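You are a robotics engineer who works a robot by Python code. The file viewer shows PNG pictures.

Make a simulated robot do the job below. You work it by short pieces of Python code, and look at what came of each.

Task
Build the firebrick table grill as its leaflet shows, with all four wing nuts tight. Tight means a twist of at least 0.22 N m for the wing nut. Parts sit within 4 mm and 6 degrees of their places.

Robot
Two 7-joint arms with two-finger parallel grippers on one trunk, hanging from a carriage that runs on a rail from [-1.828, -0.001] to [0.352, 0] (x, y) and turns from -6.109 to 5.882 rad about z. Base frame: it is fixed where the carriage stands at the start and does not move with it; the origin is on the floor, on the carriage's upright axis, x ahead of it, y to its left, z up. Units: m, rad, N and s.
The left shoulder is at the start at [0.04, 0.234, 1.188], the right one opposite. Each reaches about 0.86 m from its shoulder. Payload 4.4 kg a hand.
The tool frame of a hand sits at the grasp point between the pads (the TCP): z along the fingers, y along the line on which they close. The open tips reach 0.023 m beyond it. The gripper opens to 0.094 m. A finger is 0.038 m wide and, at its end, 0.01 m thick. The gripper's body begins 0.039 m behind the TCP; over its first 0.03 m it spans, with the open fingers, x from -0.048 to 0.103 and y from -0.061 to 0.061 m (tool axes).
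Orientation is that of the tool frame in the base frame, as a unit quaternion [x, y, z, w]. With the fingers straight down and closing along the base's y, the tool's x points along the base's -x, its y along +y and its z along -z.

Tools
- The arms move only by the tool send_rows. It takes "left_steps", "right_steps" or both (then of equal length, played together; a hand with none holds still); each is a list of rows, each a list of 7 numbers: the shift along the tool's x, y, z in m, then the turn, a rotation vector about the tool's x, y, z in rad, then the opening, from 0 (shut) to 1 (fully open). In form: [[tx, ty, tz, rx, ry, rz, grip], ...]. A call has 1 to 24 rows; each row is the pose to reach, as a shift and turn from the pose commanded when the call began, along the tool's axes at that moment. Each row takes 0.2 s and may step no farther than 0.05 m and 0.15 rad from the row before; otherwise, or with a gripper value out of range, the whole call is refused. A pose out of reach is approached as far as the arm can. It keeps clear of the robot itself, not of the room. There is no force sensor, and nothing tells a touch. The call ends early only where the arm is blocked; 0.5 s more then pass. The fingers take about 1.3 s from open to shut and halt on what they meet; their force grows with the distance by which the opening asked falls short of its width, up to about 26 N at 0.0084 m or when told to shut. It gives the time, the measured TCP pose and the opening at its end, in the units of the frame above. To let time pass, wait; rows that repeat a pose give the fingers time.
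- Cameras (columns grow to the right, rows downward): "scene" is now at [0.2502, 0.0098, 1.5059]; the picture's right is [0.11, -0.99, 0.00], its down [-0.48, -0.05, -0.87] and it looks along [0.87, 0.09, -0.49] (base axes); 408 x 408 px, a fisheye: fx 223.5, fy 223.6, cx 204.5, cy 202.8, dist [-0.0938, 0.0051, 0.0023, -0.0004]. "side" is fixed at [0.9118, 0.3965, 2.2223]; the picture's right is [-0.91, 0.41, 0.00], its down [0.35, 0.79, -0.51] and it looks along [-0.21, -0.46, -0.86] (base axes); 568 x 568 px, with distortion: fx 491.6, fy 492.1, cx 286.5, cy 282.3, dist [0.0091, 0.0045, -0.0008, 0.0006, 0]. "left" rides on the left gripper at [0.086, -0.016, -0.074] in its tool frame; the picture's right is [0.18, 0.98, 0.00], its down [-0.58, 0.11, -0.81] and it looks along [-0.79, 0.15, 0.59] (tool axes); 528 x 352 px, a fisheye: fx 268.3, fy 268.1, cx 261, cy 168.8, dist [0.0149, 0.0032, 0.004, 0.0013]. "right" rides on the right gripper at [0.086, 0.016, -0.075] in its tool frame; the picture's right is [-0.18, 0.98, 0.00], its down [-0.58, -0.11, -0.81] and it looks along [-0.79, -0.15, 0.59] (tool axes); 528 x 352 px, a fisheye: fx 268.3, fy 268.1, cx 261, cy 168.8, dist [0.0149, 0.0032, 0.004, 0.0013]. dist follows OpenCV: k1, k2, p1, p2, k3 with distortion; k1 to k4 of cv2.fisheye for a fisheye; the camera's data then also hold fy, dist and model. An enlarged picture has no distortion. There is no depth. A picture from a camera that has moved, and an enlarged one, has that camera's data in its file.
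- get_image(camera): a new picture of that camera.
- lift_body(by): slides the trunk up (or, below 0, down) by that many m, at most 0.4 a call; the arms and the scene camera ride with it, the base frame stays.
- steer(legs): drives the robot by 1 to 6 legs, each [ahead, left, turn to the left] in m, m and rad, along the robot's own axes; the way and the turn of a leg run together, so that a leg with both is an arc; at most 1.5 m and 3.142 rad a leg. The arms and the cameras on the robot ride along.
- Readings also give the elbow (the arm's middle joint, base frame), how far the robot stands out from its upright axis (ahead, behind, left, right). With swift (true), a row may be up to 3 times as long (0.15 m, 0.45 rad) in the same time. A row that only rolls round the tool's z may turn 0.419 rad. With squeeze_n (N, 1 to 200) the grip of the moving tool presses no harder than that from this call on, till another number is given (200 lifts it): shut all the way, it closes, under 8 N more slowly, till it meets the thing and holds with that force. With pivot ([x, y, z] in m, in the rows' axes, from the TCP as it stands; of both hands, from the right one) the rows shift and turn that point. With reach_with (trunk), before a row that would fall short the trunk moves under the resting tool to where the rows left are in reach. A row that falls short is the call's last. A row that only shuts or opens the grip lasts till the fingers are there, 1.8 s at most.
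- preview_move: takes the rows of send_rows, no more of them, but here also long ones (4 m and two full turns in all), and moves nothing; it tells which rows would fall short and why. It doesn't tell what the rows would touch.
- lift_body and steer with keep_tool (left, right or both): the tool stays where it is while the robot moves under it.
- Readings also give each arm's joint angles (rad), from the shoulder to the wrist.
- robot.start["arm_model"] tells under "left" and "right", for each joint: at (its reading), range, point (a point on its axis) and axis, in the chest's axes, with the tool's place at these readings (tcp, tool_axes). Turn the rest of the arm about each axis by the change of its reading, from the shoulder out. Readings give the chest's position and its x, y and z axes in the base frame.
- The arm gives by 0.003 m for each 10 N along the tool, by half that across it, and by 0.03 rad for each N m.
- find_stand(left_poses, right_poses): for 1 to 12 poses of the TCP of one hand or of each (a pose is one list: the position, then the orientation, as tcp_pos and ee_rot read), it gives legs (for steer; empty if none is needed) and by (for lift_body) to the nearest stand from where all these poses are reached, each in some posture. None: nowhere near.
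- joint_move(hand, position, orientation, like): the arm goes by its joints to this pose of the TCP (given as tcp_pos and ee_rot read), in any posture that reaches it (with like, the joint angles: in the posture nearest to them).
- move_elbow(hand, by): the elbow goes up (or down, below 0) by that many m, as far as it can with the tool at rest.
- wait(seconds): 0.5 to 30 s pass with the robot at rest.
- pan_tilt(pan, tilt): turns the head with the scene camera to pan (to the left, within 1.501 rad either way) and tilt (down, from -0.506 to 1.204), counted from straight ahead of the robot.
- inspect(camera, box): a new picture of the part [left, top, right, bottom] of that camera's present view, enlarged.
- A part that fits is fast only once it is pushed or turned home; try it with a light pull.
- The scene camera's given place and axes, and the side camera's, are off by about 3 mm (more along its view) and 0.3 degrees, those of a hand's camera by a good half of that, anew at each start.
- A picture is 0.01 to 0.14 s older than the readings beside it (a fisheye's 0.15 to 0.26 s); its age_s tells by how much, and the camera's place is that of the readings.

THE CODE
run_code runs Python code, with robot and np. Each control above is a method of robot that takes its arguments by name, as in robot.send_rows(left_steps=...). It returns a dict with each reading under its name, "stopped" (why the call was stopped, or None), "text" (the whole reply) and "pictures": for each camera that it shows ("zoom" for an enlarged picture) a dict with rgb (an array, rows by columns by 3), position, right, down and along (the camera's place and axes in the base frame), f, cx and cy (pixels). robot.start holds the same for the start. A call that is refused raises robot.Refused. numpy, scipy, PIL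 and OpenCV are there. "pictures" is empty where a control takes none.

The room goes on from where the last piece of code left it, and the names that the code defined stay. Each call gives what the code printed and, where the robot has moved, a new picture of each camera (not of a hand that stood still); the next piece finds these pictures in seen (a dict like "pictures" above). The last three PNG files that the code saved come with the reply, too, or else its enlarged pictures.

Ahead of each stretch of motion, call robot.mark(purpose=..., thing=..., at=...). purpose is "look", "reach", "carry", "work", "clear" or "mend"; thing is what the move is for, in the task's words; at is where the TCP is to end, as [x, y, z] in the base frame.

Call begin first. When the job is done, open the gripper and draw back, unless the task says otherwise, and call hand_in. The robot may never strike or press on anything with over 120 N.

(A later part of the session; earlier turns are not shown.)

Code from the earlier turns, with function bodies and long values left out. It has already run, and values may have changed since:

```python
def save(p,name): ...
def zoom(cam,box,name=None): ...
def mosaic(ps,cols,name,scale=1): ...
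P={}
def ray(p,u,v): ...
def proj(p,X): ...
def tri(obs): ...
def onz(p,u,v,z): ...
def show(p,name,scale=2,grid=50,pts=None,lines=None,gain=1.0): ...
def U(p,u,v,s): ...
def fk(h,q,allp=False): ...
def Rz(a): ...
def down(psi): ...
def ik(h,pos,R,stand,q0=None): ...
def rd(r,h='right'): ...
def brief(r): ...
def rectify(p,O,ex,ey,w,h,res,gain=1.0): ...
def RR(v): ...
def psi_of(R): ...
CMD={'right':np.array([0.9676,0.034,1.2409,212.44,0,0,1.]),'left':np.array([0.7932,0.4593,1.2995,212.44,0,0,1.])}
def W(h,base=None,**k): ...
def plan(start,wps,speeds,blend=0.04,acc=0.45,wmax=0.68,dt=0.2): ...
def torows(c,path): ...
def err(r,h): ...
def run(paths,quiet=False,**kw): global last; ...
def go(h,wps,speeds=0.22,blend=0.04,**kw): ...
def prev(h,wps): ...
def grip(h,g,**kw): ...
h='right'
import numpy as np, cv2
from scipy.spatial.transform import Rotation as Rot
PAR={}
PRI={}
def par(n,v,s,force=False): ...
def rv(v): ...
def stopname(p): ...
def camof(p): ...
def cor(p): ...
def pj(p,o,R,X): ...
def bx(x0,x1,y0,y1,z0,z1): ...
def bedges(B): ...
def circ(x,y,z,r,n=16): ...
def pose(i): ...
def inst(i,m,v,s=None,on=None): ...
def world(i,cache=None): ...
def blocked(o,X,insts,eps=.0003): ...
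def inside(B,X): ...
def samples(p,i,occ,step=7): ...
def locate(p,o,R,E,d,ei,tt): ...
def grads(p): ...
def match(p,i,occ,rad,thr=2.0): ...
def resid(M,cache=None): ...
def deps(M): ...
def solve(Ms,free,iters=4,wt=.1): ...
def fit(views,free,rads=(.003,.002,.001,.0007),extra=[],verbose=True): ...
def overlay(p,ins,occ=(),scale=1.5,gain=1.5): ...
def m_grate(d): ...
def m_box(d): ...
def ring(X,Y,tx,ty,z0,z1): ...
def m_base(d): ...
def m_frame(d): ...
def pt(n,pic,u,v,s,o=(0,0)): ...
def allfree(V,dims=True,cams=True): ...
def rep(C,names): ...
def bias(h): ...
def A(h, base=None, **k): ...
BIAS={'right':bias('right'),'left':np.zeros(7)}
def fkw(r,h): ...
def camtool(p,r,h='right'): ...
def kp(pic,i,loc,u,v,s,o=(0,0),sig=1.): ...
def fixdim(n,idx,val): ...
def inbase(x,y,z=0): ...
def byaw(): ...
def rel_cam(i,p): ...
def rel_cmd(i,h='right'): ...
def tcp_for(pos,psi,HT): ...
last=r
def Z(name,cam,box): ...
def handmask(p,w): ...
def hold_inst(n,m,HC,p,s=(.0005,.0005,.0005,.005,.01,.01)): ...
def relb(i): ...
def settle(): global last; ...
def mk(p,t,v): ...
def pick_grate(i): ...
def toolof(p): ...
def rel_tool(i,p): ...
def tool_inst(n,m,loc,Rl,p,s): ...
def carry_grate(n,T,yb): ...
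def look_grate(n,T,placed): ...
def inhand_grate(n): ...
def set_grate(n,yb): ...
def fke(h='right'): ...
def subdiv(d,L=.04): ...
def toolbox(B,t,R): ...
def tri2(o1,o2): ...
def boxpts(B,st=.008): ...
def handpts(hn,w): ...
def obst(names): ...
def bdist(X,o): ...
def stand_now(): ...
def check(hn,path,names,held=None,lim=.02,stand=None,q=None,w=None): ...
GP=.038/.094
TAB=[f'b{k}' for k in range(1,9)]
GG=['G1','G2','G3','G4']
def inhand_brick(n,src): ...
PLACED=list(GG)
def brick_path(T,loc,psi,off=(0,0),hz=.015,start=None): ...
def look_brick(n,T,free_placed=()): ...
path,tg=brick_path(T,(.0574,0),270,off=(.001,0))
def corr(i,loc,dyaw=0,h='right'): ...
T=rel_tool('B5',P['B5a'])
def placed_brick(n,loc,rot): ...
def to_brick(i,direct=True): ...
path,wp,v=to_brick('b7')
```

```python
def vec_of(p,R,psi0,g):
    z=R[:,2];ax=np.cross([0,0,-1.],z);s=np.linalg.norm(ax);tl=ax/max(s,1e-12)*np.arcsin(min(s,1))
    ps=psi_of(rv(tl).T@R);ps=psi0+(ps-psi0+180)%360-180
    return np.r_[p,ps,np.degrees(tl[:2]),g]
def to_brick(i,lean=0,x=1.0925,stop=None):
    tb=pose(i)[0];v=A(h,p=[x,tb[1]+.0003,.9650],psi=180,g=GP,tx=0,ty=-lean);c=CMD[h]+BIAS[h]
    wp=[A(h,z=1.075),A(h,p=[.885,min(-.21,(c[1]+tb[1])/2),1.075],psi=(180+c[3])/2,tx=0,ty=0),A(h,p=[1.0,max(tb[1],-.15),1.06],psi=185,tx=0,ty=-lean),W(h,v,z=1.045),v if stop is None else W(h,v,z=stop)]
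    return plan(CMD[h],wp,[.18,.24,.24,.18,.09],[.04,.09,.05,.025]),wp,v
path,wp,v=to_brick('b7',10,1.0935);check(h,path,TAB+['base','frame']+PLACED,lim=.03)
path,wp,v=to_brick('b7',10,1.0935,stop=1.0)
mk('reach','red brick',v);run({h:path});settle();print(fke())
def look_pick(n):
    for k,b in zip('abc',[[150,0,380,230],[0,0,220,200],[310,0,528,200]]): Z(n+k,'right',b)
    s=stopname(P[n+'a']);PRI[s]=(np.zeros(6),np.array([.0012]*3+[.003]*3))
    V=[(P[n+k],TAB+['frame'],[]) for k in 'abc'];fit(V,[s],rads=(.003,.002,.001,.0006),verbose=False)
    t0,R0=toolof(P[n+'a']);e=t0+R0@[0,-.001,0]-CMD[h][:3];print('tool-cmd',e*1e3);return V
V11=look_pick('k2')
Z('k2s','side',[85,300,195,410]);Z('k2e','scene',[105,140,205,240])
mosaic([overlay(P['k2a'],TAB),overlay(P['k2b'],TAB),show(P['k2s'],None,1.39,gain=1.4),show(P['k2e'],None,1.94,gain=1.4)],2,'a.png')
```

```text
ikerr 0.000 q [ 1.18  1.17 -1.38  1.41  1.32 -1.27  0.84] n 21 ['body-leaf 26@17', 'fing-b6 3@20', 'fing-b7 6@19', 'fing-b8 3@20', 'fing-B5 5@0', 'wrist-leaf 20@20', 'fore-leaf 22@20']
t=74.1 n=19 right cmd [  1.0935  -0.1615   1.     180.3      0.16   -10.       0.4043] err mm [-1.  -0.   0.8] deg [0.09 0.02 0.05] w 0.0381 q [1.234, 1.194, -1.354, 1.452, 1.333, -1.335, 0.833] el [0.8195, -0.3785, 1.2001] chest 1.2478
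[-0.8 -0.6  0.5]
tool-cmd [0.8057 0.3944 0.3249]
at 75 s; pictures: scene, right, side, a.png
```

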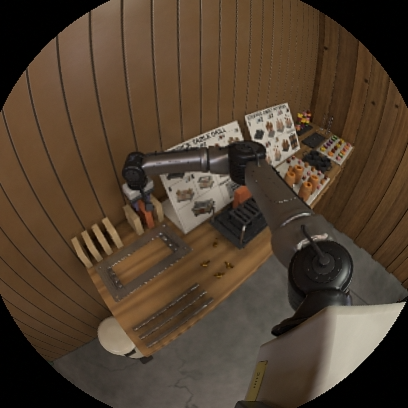

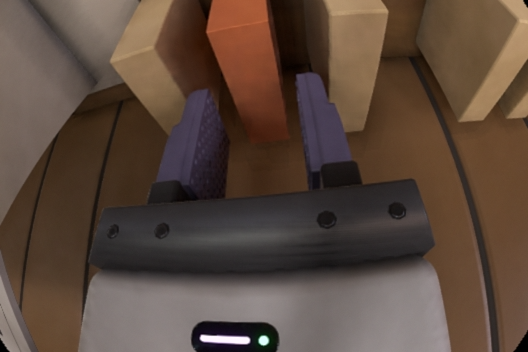

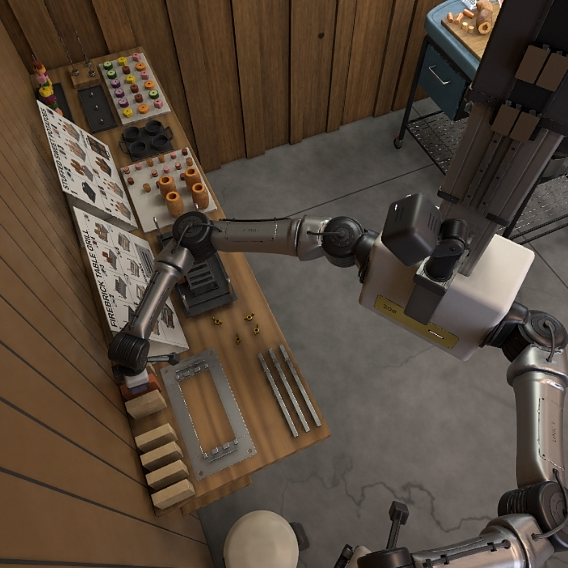

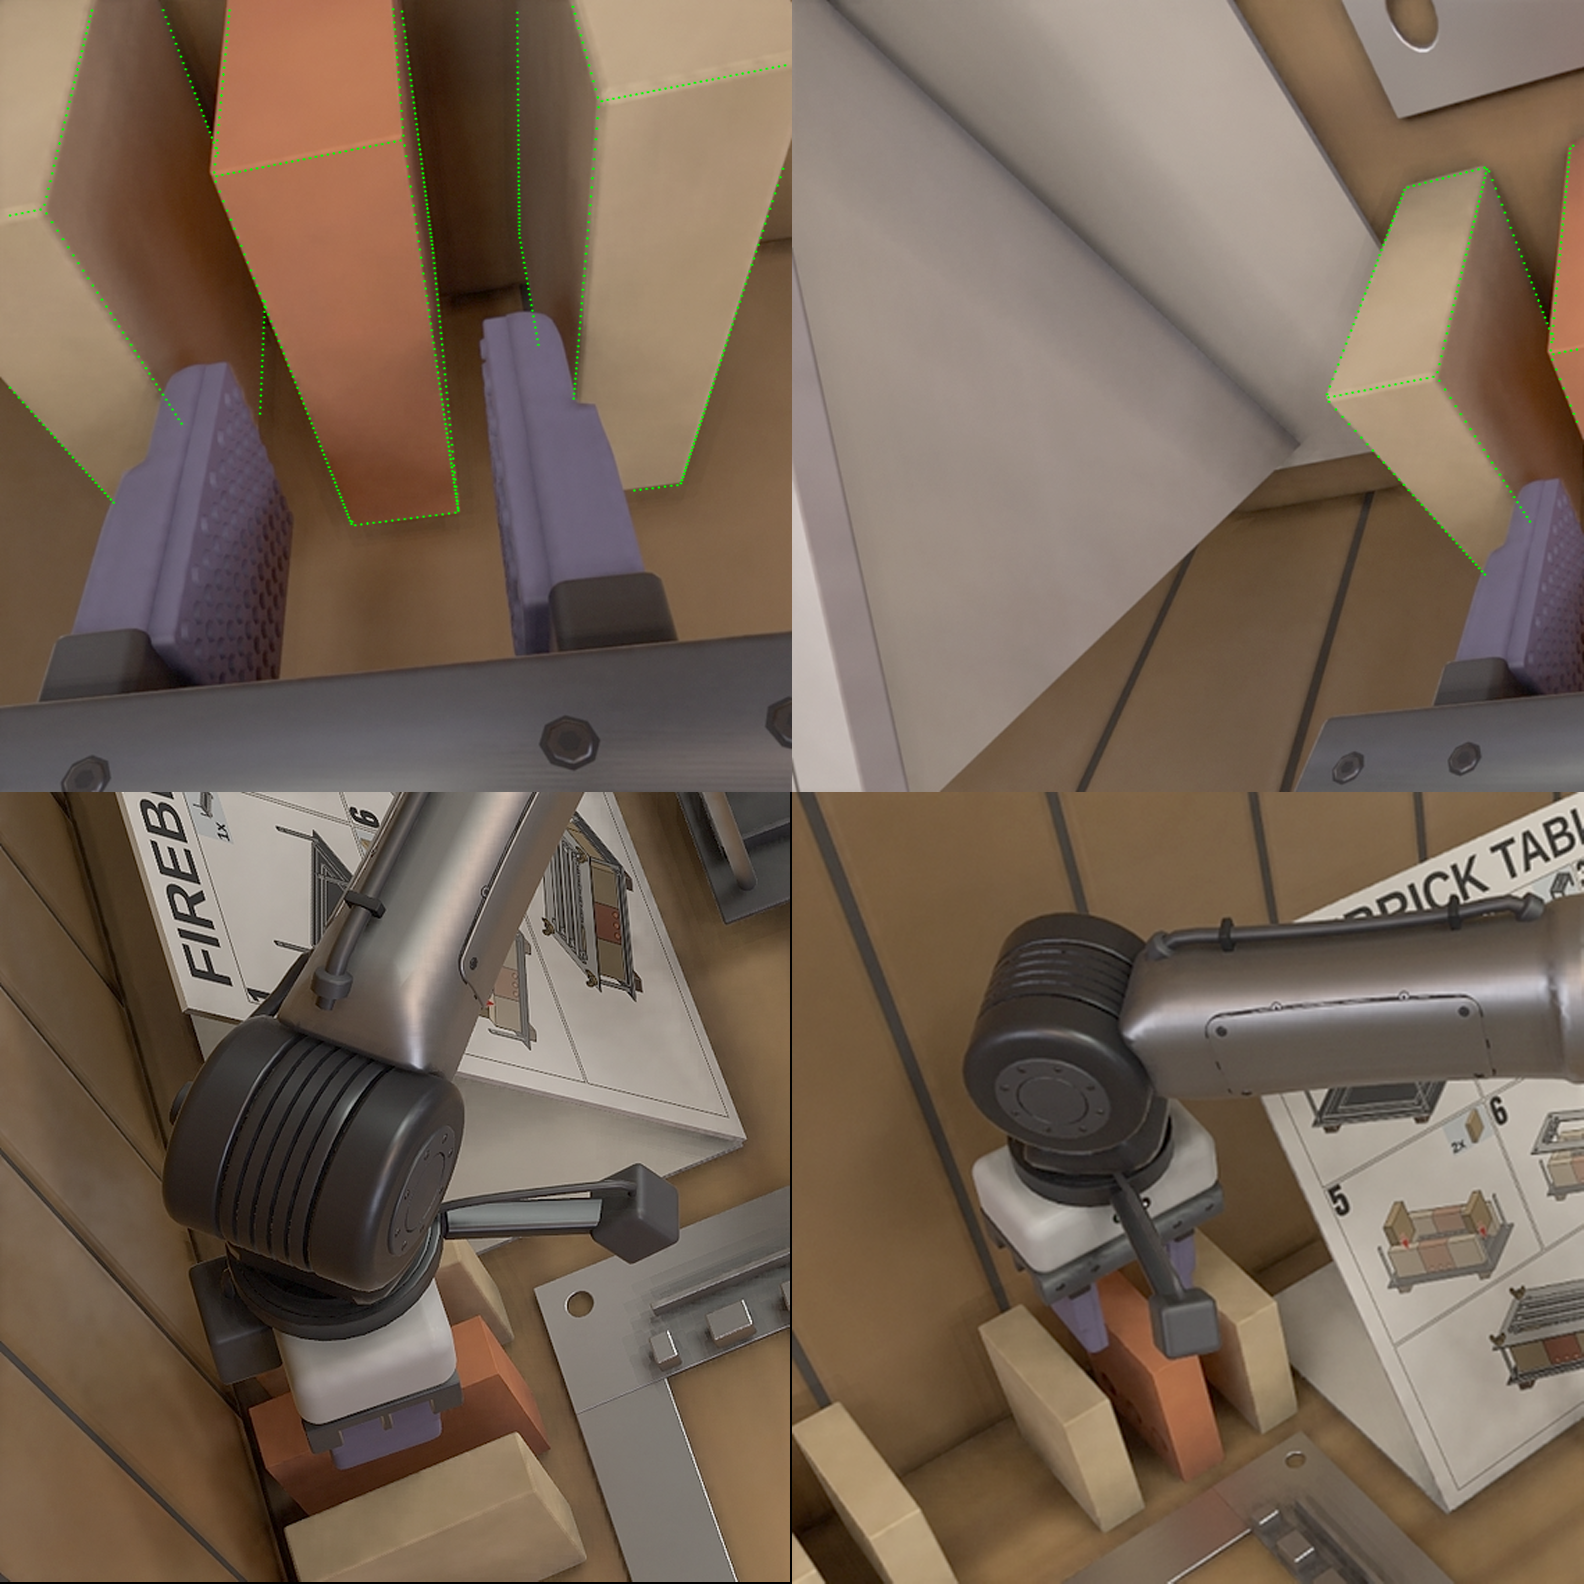

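```python
def tool_for(T,pos,yaw,psi0):
    Rt=Rz(yaw)@T[1].T;return vec_of(np.array(pos)-Rt@T[0],Rt,psi0,0)-BIAS[h]
def brick_path(T,loc,rot,off=(0,0),hz=.015,first=None):
    v=tool_for(T,inbase(loc[0]+off[0],loc[1]+off[1],0),PAR['p_base'][3]+rot,180+np.degrees(rot));c=CMD[h]
    wp=[W(h,dx=-.004,z=1.02),W(h,x=1.02,y=max(c[1],-.14),z=1.10,psi=180+np.degrees(rot)*.05)] if first is None else first
    m=(wp[-1]+v)/2
    wp+=[W(h,m,p=[.885,min(-.21,m[1]),1.125]),W(h,v,z=1.125),W(h,v,dz=hz)]
    return plan(CMD[h],wp,[.13]+[.22]*(len(wp)-4)+[.24,.22,.12],[.03]+[.06]*(len(wp)-4)+[.09,.04]),v
def inhand_brick(n,src):
    p=Z(n+'h','right',[170,0,350,180]);t0,R0=toolof(p);t,R=pose(src);loc=R0.T@(t-t0);loc[1]=-.001
    tool_inst(n,'brick',loc,R0.T@R,p,[.002,.001,.001,.01,.01,.01])
    fit([(p,[n],[])],['p_'+n],rads=(.002,.001,.0006));T=rel_tool(n,p);print('in hand',T[0],np.degrees(Rot.from_matrix(T[1]@down(180)).as_rotvec()));return T
go(h,[W(h,v,dy=-.0003)],.08);grip(h,0.0)
T=inhand_brick('B7','b7');TAB.remove('b7')
path,tg=brick_path(T,(-.0574,0),np.pi/2,off=(-.0005,0));print(tg)
check(h,path,TAB+['base','frame']+PLACED,held=('brick',T[0],T[1],.025))
```

```text
t=75.7 n=4 right cmd [  1.0935  -0.1618   0.965  180.3      0.16   -10.       0.4043] err mm [-2.3 -0.2  1.2] deg [-0.02  0.02  0.04] w 0.0381 q [1.175, 1.182, -1.365, 1.433, 1.314, -1.267, 0.838] el [0.821, -0.3747, 1.1867] chest 1.2478
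t=76.7 n=1 right cmd [  1.0935  -0.1618   0.965  180.3      0.16   -10.       0.    ] err mm [-1.8 -0.3  1.4] deg [-0.02  0.02  0.04] w 0.0249 q [1.175, 1.182, -1.365, 1.431, 1.316, -1.267, 0.838] el [0.821, -0.3747, 1.1867] chest 1.2478
B7h:B7 175/183 0.2;
in hand [ 0.01   -0.0012  0.0849] [ 0.0121 10.4936  0.263 ]
[  0.7759  -0.4945   0.9901 269.6569  10.6528  -0.1298   0.    ]
ikerr 0.000 q [ 1.59  2.35 -1.82  1.94  1.66 -1.33 -1.43] n 21 ['fing-b6 11@0', 'fing-b8 10@0', 'held-table 8@0', 'held-b6 16@3', 'held-base 4@20', 'held-frame 15@0', 'held-G1 11@20', 'held-G2 6@20', 'held-G3 8@20', 'held-G4 10@20']
at 77 s; pictures: scene, right, side, 173_zoom.png
```

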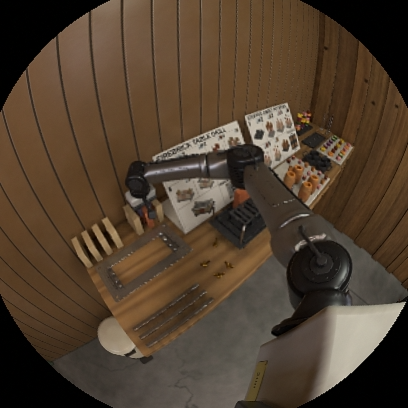

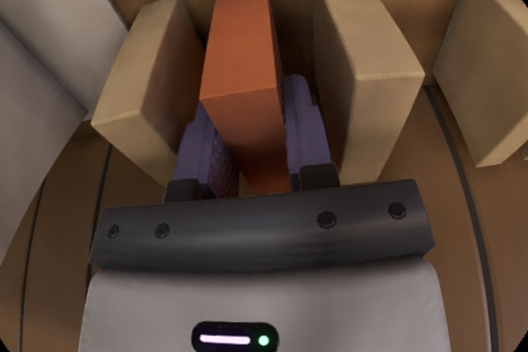

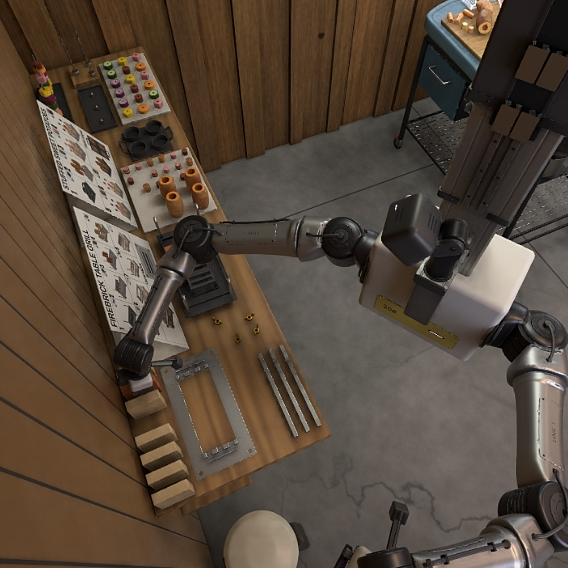

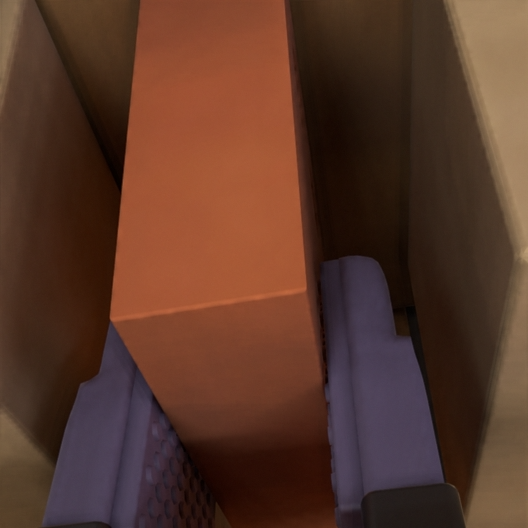

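```python
def corr(i,loc,h='right',tiltgain=.7):
    t,R=pose(i);dy=(byaw()-np.degrees(PAR['p_'+i][3])+45)%90-45
    D=Rz(np.radians(dy))@rv(-tiltgain*np.r_[PAR['p_'+i][4:6],0]);c=CMD[h]
    return vec_of(inbase(*loc)+D@(c[:3]-t),D@RR(c),c[3],c[6])
mk('carry','red brick',tg);run({h:path});settle()
V12=look_brick('B7',T,['B5'])
```

```text
t=81.4 n=21 right cmd [  0.7759  -0.4945   1.0051 269.6569  10.6528  -0.1298   0.    ] err mm [ 0.3 -0.5 -1.1] deg [-0.11  0.09  0.11] w 0.0249 q [1.557, 2.339, -1.81, 1.943, 1.674, -1.307, -1.435] el [0.4586, -0.551, 1.2422] chest 1.2472
B5 [58.2  0.4  0.6] yaw 0.49 lean xy [-0.   -0.03]
B7 [-58.8   0.1  13.3] yaw 0.62 lean xy [ 0.32 -0.05]
tool-cmd [-0.4  0.1 -1.7] fk-cmd [-0.8  2.1 -0.5] in hand [ 0.0104 -0.0011  0.0849]
at 82 s; pictures: scene, right, side, a.png
```

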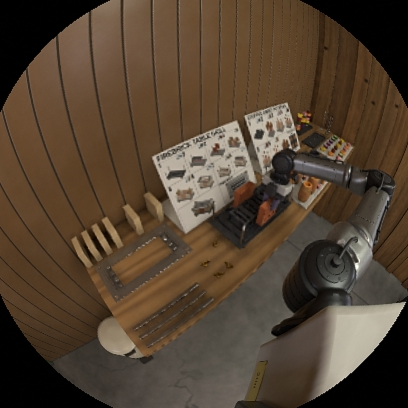

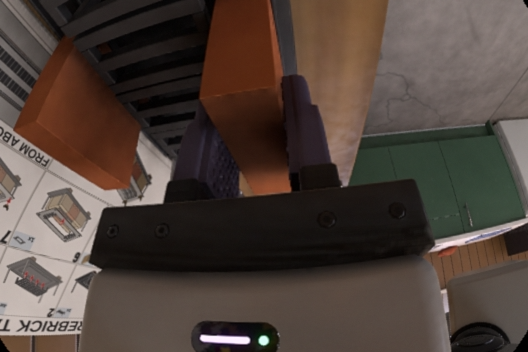

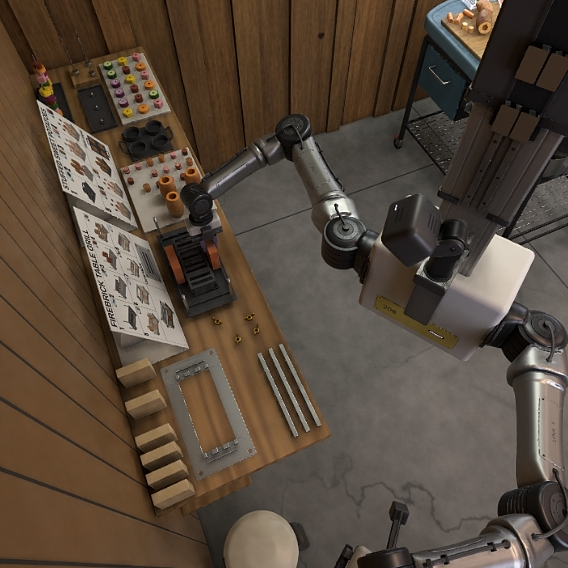

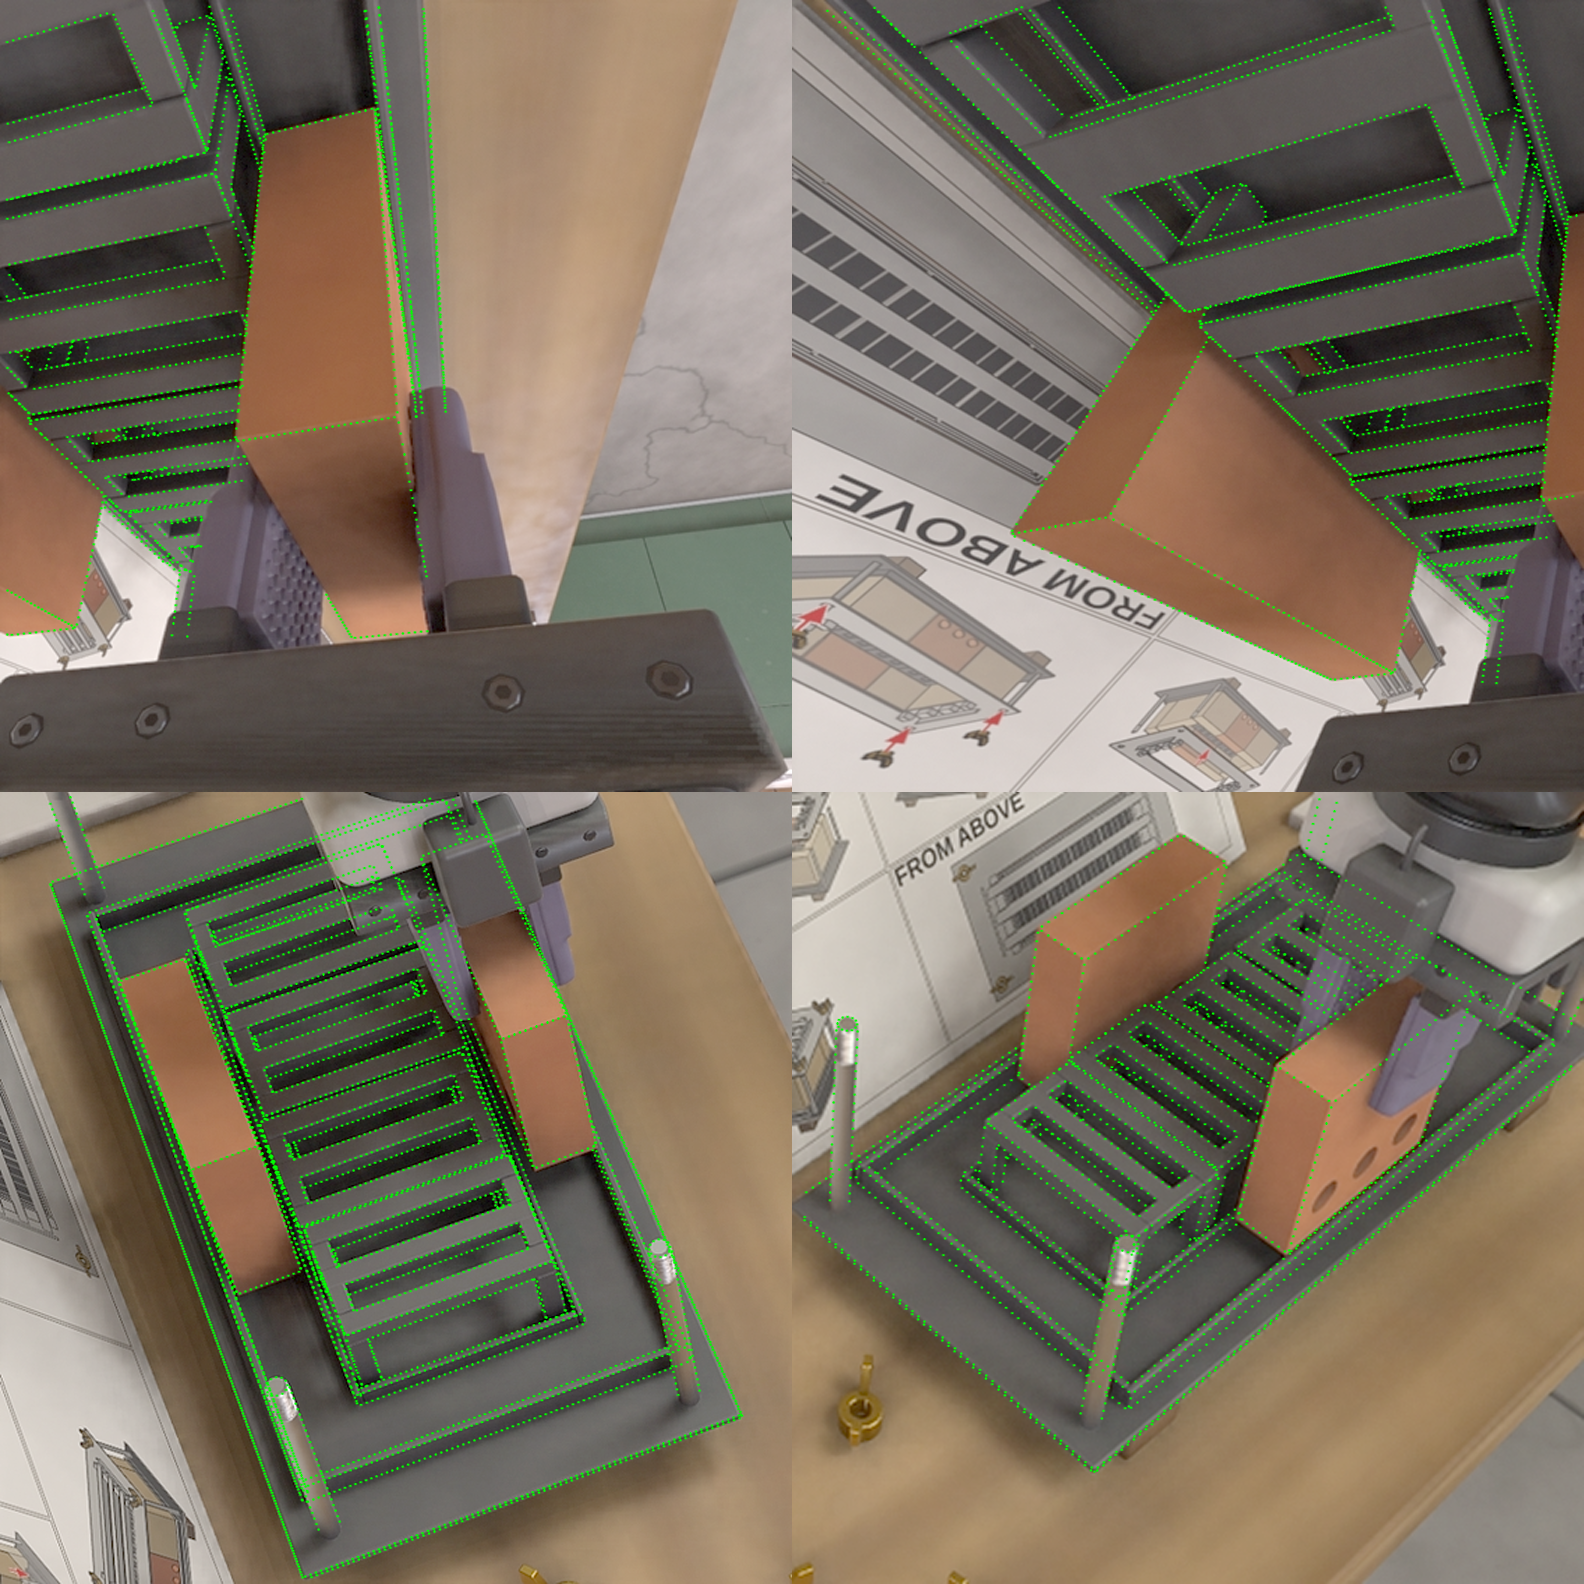

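```python
def lower_brick(n,loc):
    T=rel_tool(n,P[n+'a']);v=corr(n,(loc[0],loc[1],.001));z=relb(n)[0][2]
    go(h,[W(h,v,dz=max(.0112,z-.003)),v],[.012,.025],blend=.0005);settle();return look_brick(n,T)
V13=lower_brick('B7',(-.0576,0))
```

```text
t=82.9 n=3 right cmd [  0.7767  -0.4945   0.9928 269.0568  10.6066  -0.4681   0.    ] err mm [-0.3 -0.7 -1.7] deg [0.19 0.12 0.22] w 0.0249 q [1.567, 2.335, -1.848, 1.932, 1.665, -1.274, -1.435] el [0.4565, -0.5487, 1.2382] chest 1.2472
B7 [-57.8   0.9   1.7] yaw 0.15 lean xy [-0.09 -0.48]
tool-cmd [-0.9  0.2 -1. ] fk-cmd [-1.4  2.6  0.2] in hand [ 0.0102 -0.0011  0.0849]
at 83 s; pictures: scene, right, side, a.png
```

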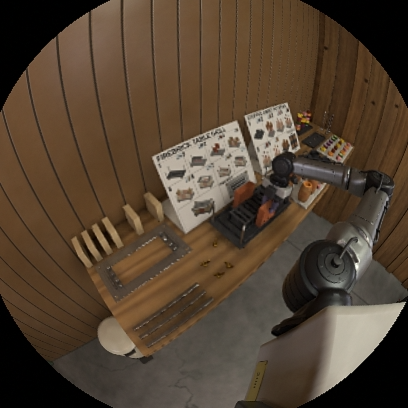

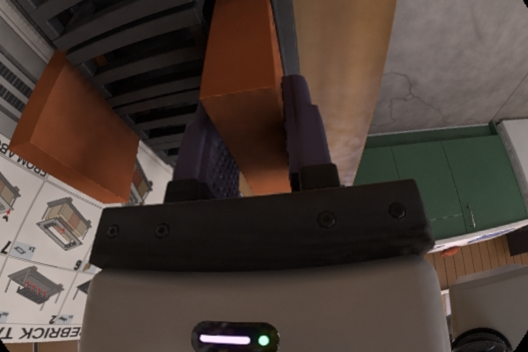

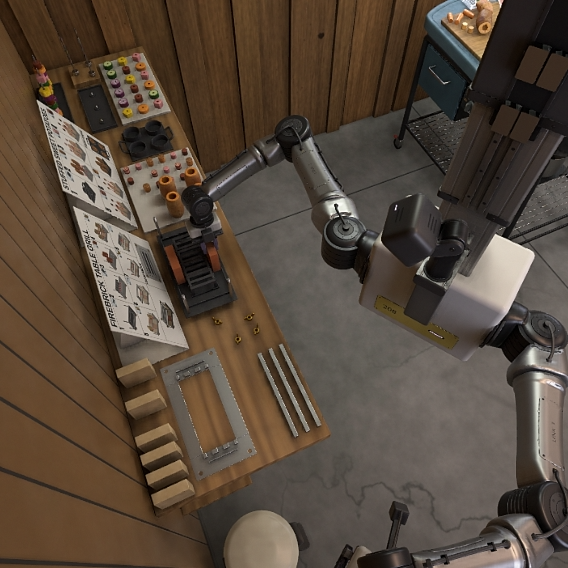

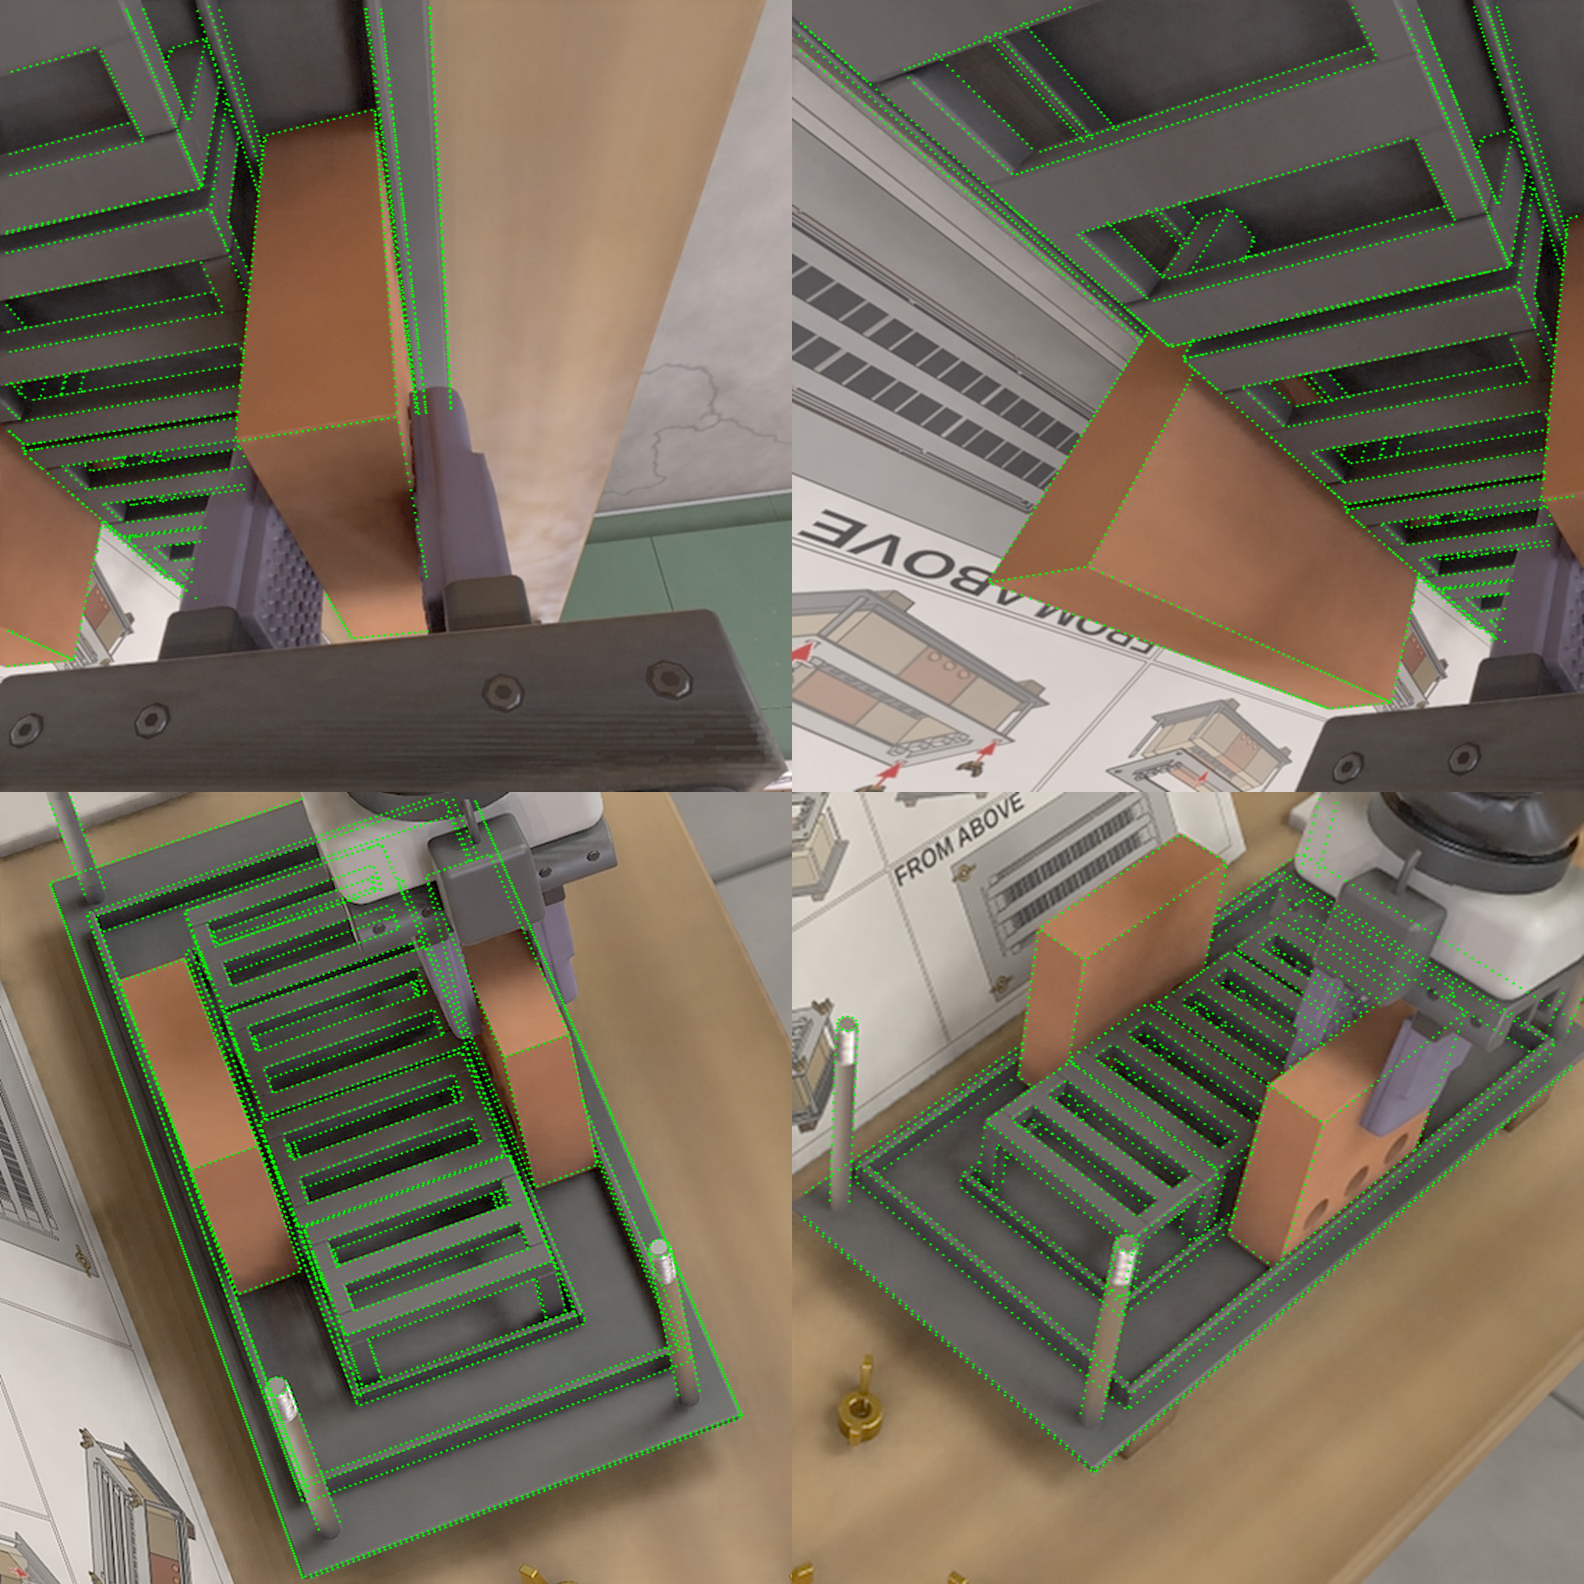

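```python
def finish_brick(n,loc,rot,thing='tan brick',aim=None):
    a=loc if aim is None else aim
    v=corr(n,(a[0],a[1],-.0006),tiltgain=.5);mk('carry',thing,v);go(h,[v],.02,quiet=True)
    mk('clear',thing,W(h,z=1.07));grip(h,GP,quiet=True);placed_brick(n,loc,rot)
def fetch(src,n,loc,rot,off,lean=0,x=1.0925,free=(),hz=.016):
    global T
    path,wp,v=to_brick(src,lean,x);check(h,path,TAB+['base','frame']+PLACED,lim=.012)
    mk('reach','tan brick',v);run({h:path});grip(h,0.0)
    assert abs(last['right_width']-.025)<.001
    T=inhand_brick(n,src);TAB.remove(src)
    path,tg=brick_path(T,loc,rot,off=off,hz=hz)
    check(h,path,TAB+['base','frame']+PLACED,held=('brick',T[0],T[1],.025),lim=.008)
    return path,tg
finish_brick('B7',(-.0576,0),np.pi/2,'red brick',aim=(-.0576,.0002))
path,tg=fetch('b6','B6',(.0576,-.0891),np.pi/2,(.0005,-.003))
```

```text
ikerr 0.000 q [ 1.31  1.03 -1.51  1.26  1.49 -1.37  0.8 ] n 21 ['fing-b6 6@20', 'fing-B7 6@0']
t=89.4 n=21 right cmd [  1.0925  -0.1129   0.965  180.3      0.16     0.       0.4043] err mm [-0.3  1.4 -1.6] deg [-0.27 -0.    0.04] w 0.0381 q [1.306, 1.026, -1.511, 1.258, 1.489, -1.37, 0.796] el [0.8487, -0.3194, 1.1936] chest 1.2483
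t=90.3 n=1 right cmd [  1.0925  -0.1129   0.965  180.3      0.16     0.       0.    ] err mm [-1.   0.2 -1.9] deg [-0.27 -0.    0.04] w 0.0249 q [1.306, 1.03, -1.51, 1.264, 1.489, -1.372, 0.798] el [0.8482, -0.3186, 1.1929] chest 1.2483
B6h:B6 179/187 0.4;
in hand [-0.0042 -0.0011  0.0847] [-0.0907  0.8424  0.2457]
ikerr 0.000 q [ 1.59  2.04 -1.81  1.43  1.61 -1.35 -1.61] n 21 ['held-base 5@20', 'held-G1 7@19', 'held-G2 7@20', 'held-B5 5@17']
at 90 s; pictures: scene, right, side, 197_zoom.png
```

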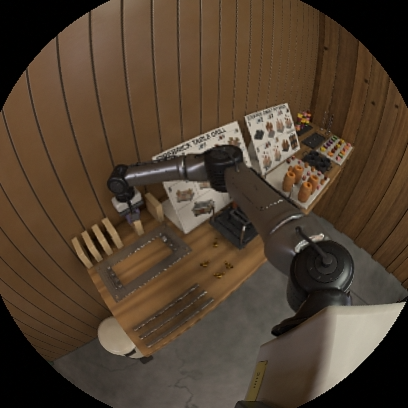

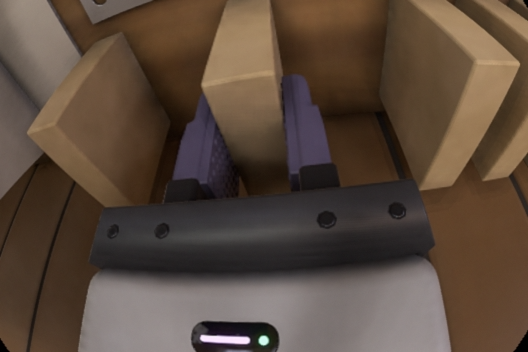

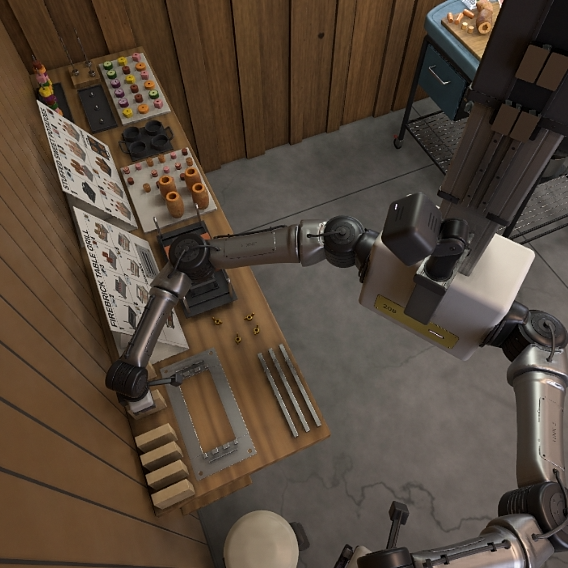

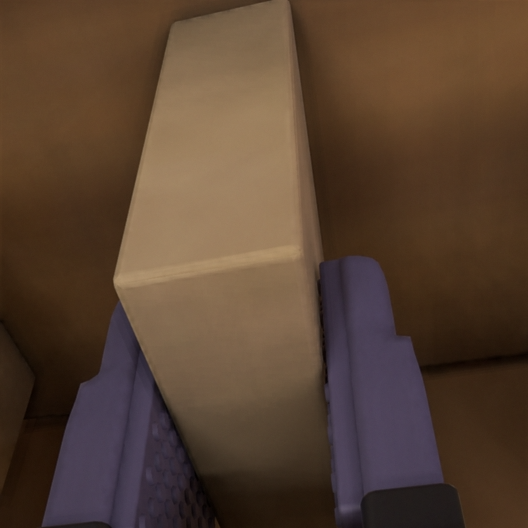

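```python
def brick_path(T,loc,rot,off=(0,0),hz=.015,first=None,top=(0,0)):
    v=tool_for(T,inbase(loc[0]+off[0],loc[1]+off[1],0),PAR['p_base'][3]+rot,180+np.degrees(rot));c=CMD[h]
    wp=[W(h,dx=-.004,z=1.02),W(h,x=1.02,y=max(c[1],-.14),z=1.10,psi=180+np.degrees(rot)*.05)] if first is None else list(first)
    m=(wp[-1]+v)/2
    wp+=[W(h,m,p=[.885,min(-.21,m[1]),1.13]),W(h,v,z=1.13,dx=top[0],dy=top[1]),W(h,v,dz=hz)]
    return plan(CMD[h],wp,[.13]+[.22]*(len(wp)-4)+[.24,.22,.10],[.03]+[.06]*(len(wp)-4)+[.09,.03]),v
def level(T,pitch):
    # the brick was picked up standing on the table: keep its top centre, take the known lean
    Rl=rv([0,np.radians(pitch),0])@down(180).T;top=T[0]+T[1]@[0,0,.0864];return top-Rl@[0,0,.0864],Rl
T=level(T,.45);print(T[0])
path,tg=brick_path(T,(.0576,-.0891),np.pi/2,off=(.0005,-.003),hz=.017,top=(0,-.004))
check(h,path,TAB+['base','frame']+PLACED,held=('brick',T[0],T[1],.025),lim=.012)
mk('carry','tan brick',tg);run({h:path});settle()
V14=look_brick('B6',T,['B5','B7'])
```

```text
[-0.0048 -0.0012  0.0847]
ikerr 0.000 q [ 1.6   2.04 -1.81  1.43  1.6  -1.36 -1.6 ] n 23 ['held-table 8@0', 'held-base 6@22', 'held-G1 7@21', 'held-G2 7@22', 'held-B5 5@22']
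t=95.3 n=23 right cmd [  0.8903  -0.5882   1.0065 269.3932   0.6099  -0.0071   0.    ] err mm [ 1.3 -0.7 -0.6] deg [-0.12 -0.16 -0.2 ] w 0.0249 q [1.583, 2.033, -1.812, 1.429, 1.607, -1.339, -1.6] el [0.5714, -0.547, 1.2447] chest 1.2505
B5 [58.1  0.4  0.4] yaw 0.37 lean xy [-0.02 -0.01]
B7 [-57.1   0.3   0.4] yaw -0.00 lean xy [-0.06 -0.03]
B6 [ 57.7 -91.7  14.9] yaw 0.28 lean xy [ 0.35 -0.16]
tool-cmd [ 0.1  0.3 -1.3] fk-cmd [ 1.4 -0.8  0.3] in hand [-0.0043 -0.0009  0.0855]
at 96 s; pictures: scene, right, side, a.png
```

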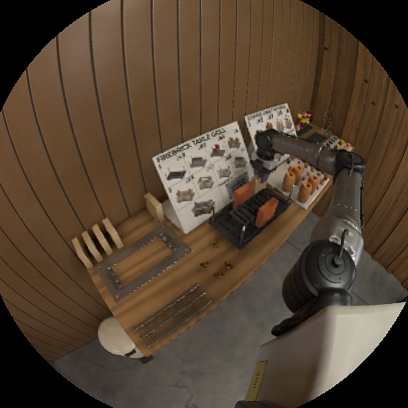

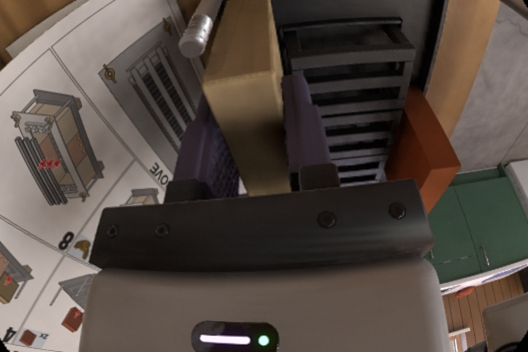

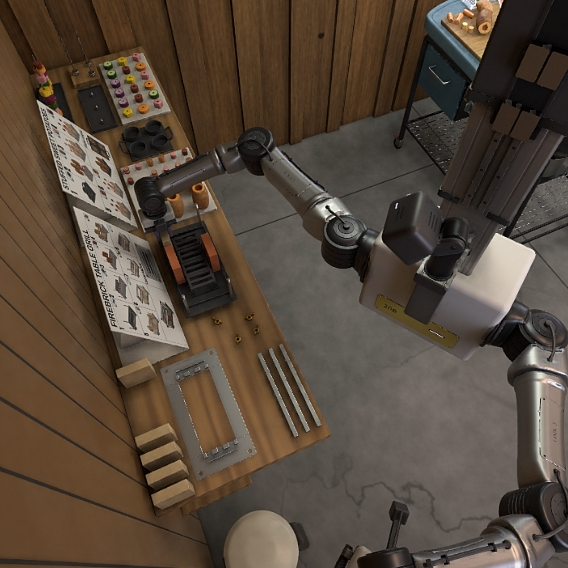

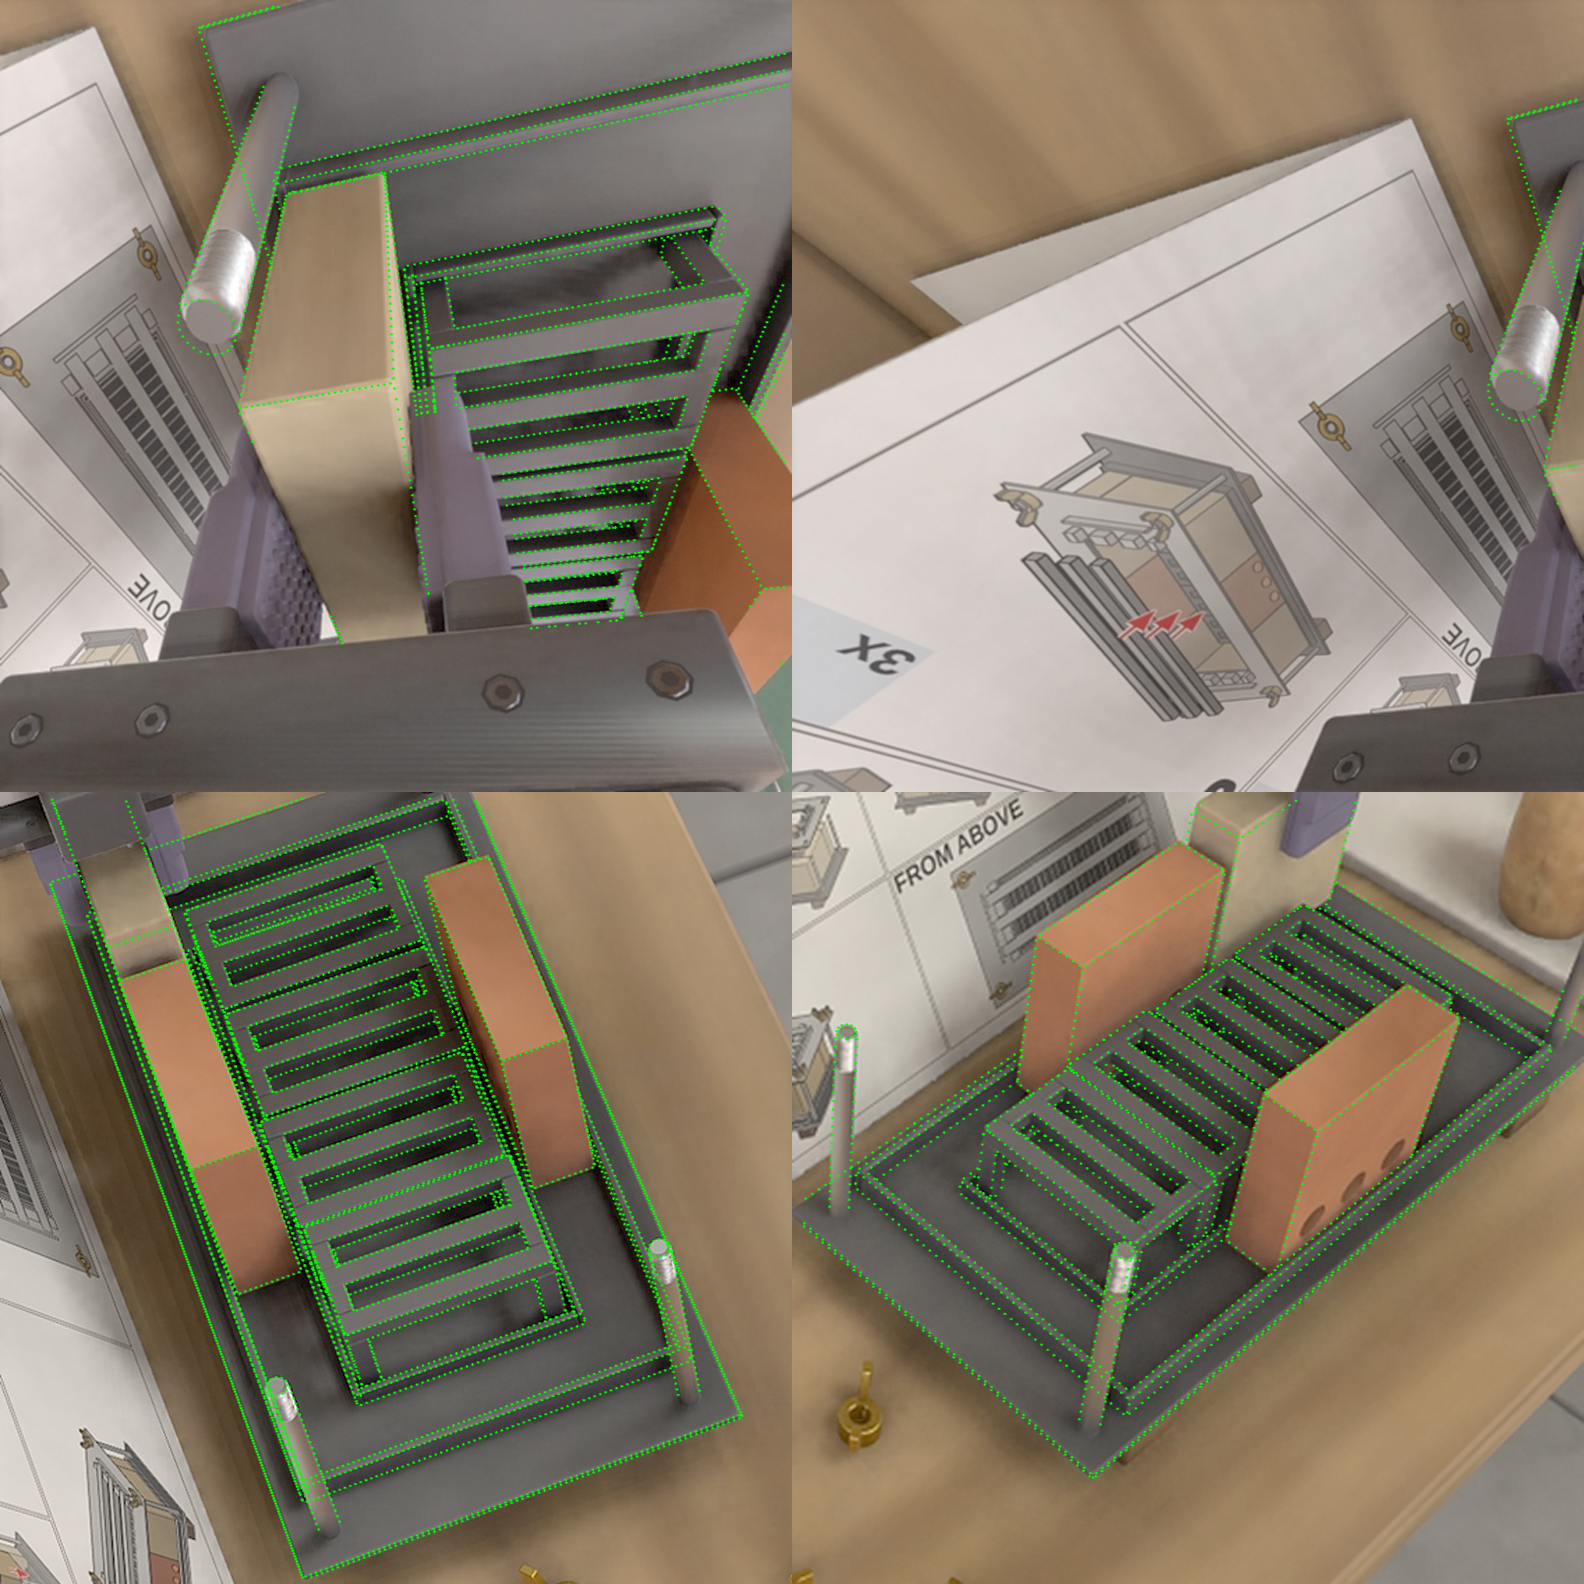

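```python
V15=lower_brick('B6',(.0575,-.0887))
```

```text
t=97.3 n=5 right cmd [  0.8898  -0.585    0.9925 269.1188   0.4903  -0.2531   0.    ] err mm [-0.2 -0.1 -1.1] deg [-0.01  0.09  0.07] w 0.0249 q [1.59, 2.03, -1.847, 1.436, 1.607, -1.311, -1.588] el [0.5763, -0.5467, 1.2356] chest 1.2481
B6 [ 57.  -87.5   0.1] yaw 0.33 lean xy [ 0.4  -0.29]
tool-cmd [ 0.   1.2 -2.5] fk-cmd [ 0.3 -0.1 -0.1] in hand [-0.0046 -0.001   0.0852]
at 98 s; pictures: scene, right, side, a.png
```

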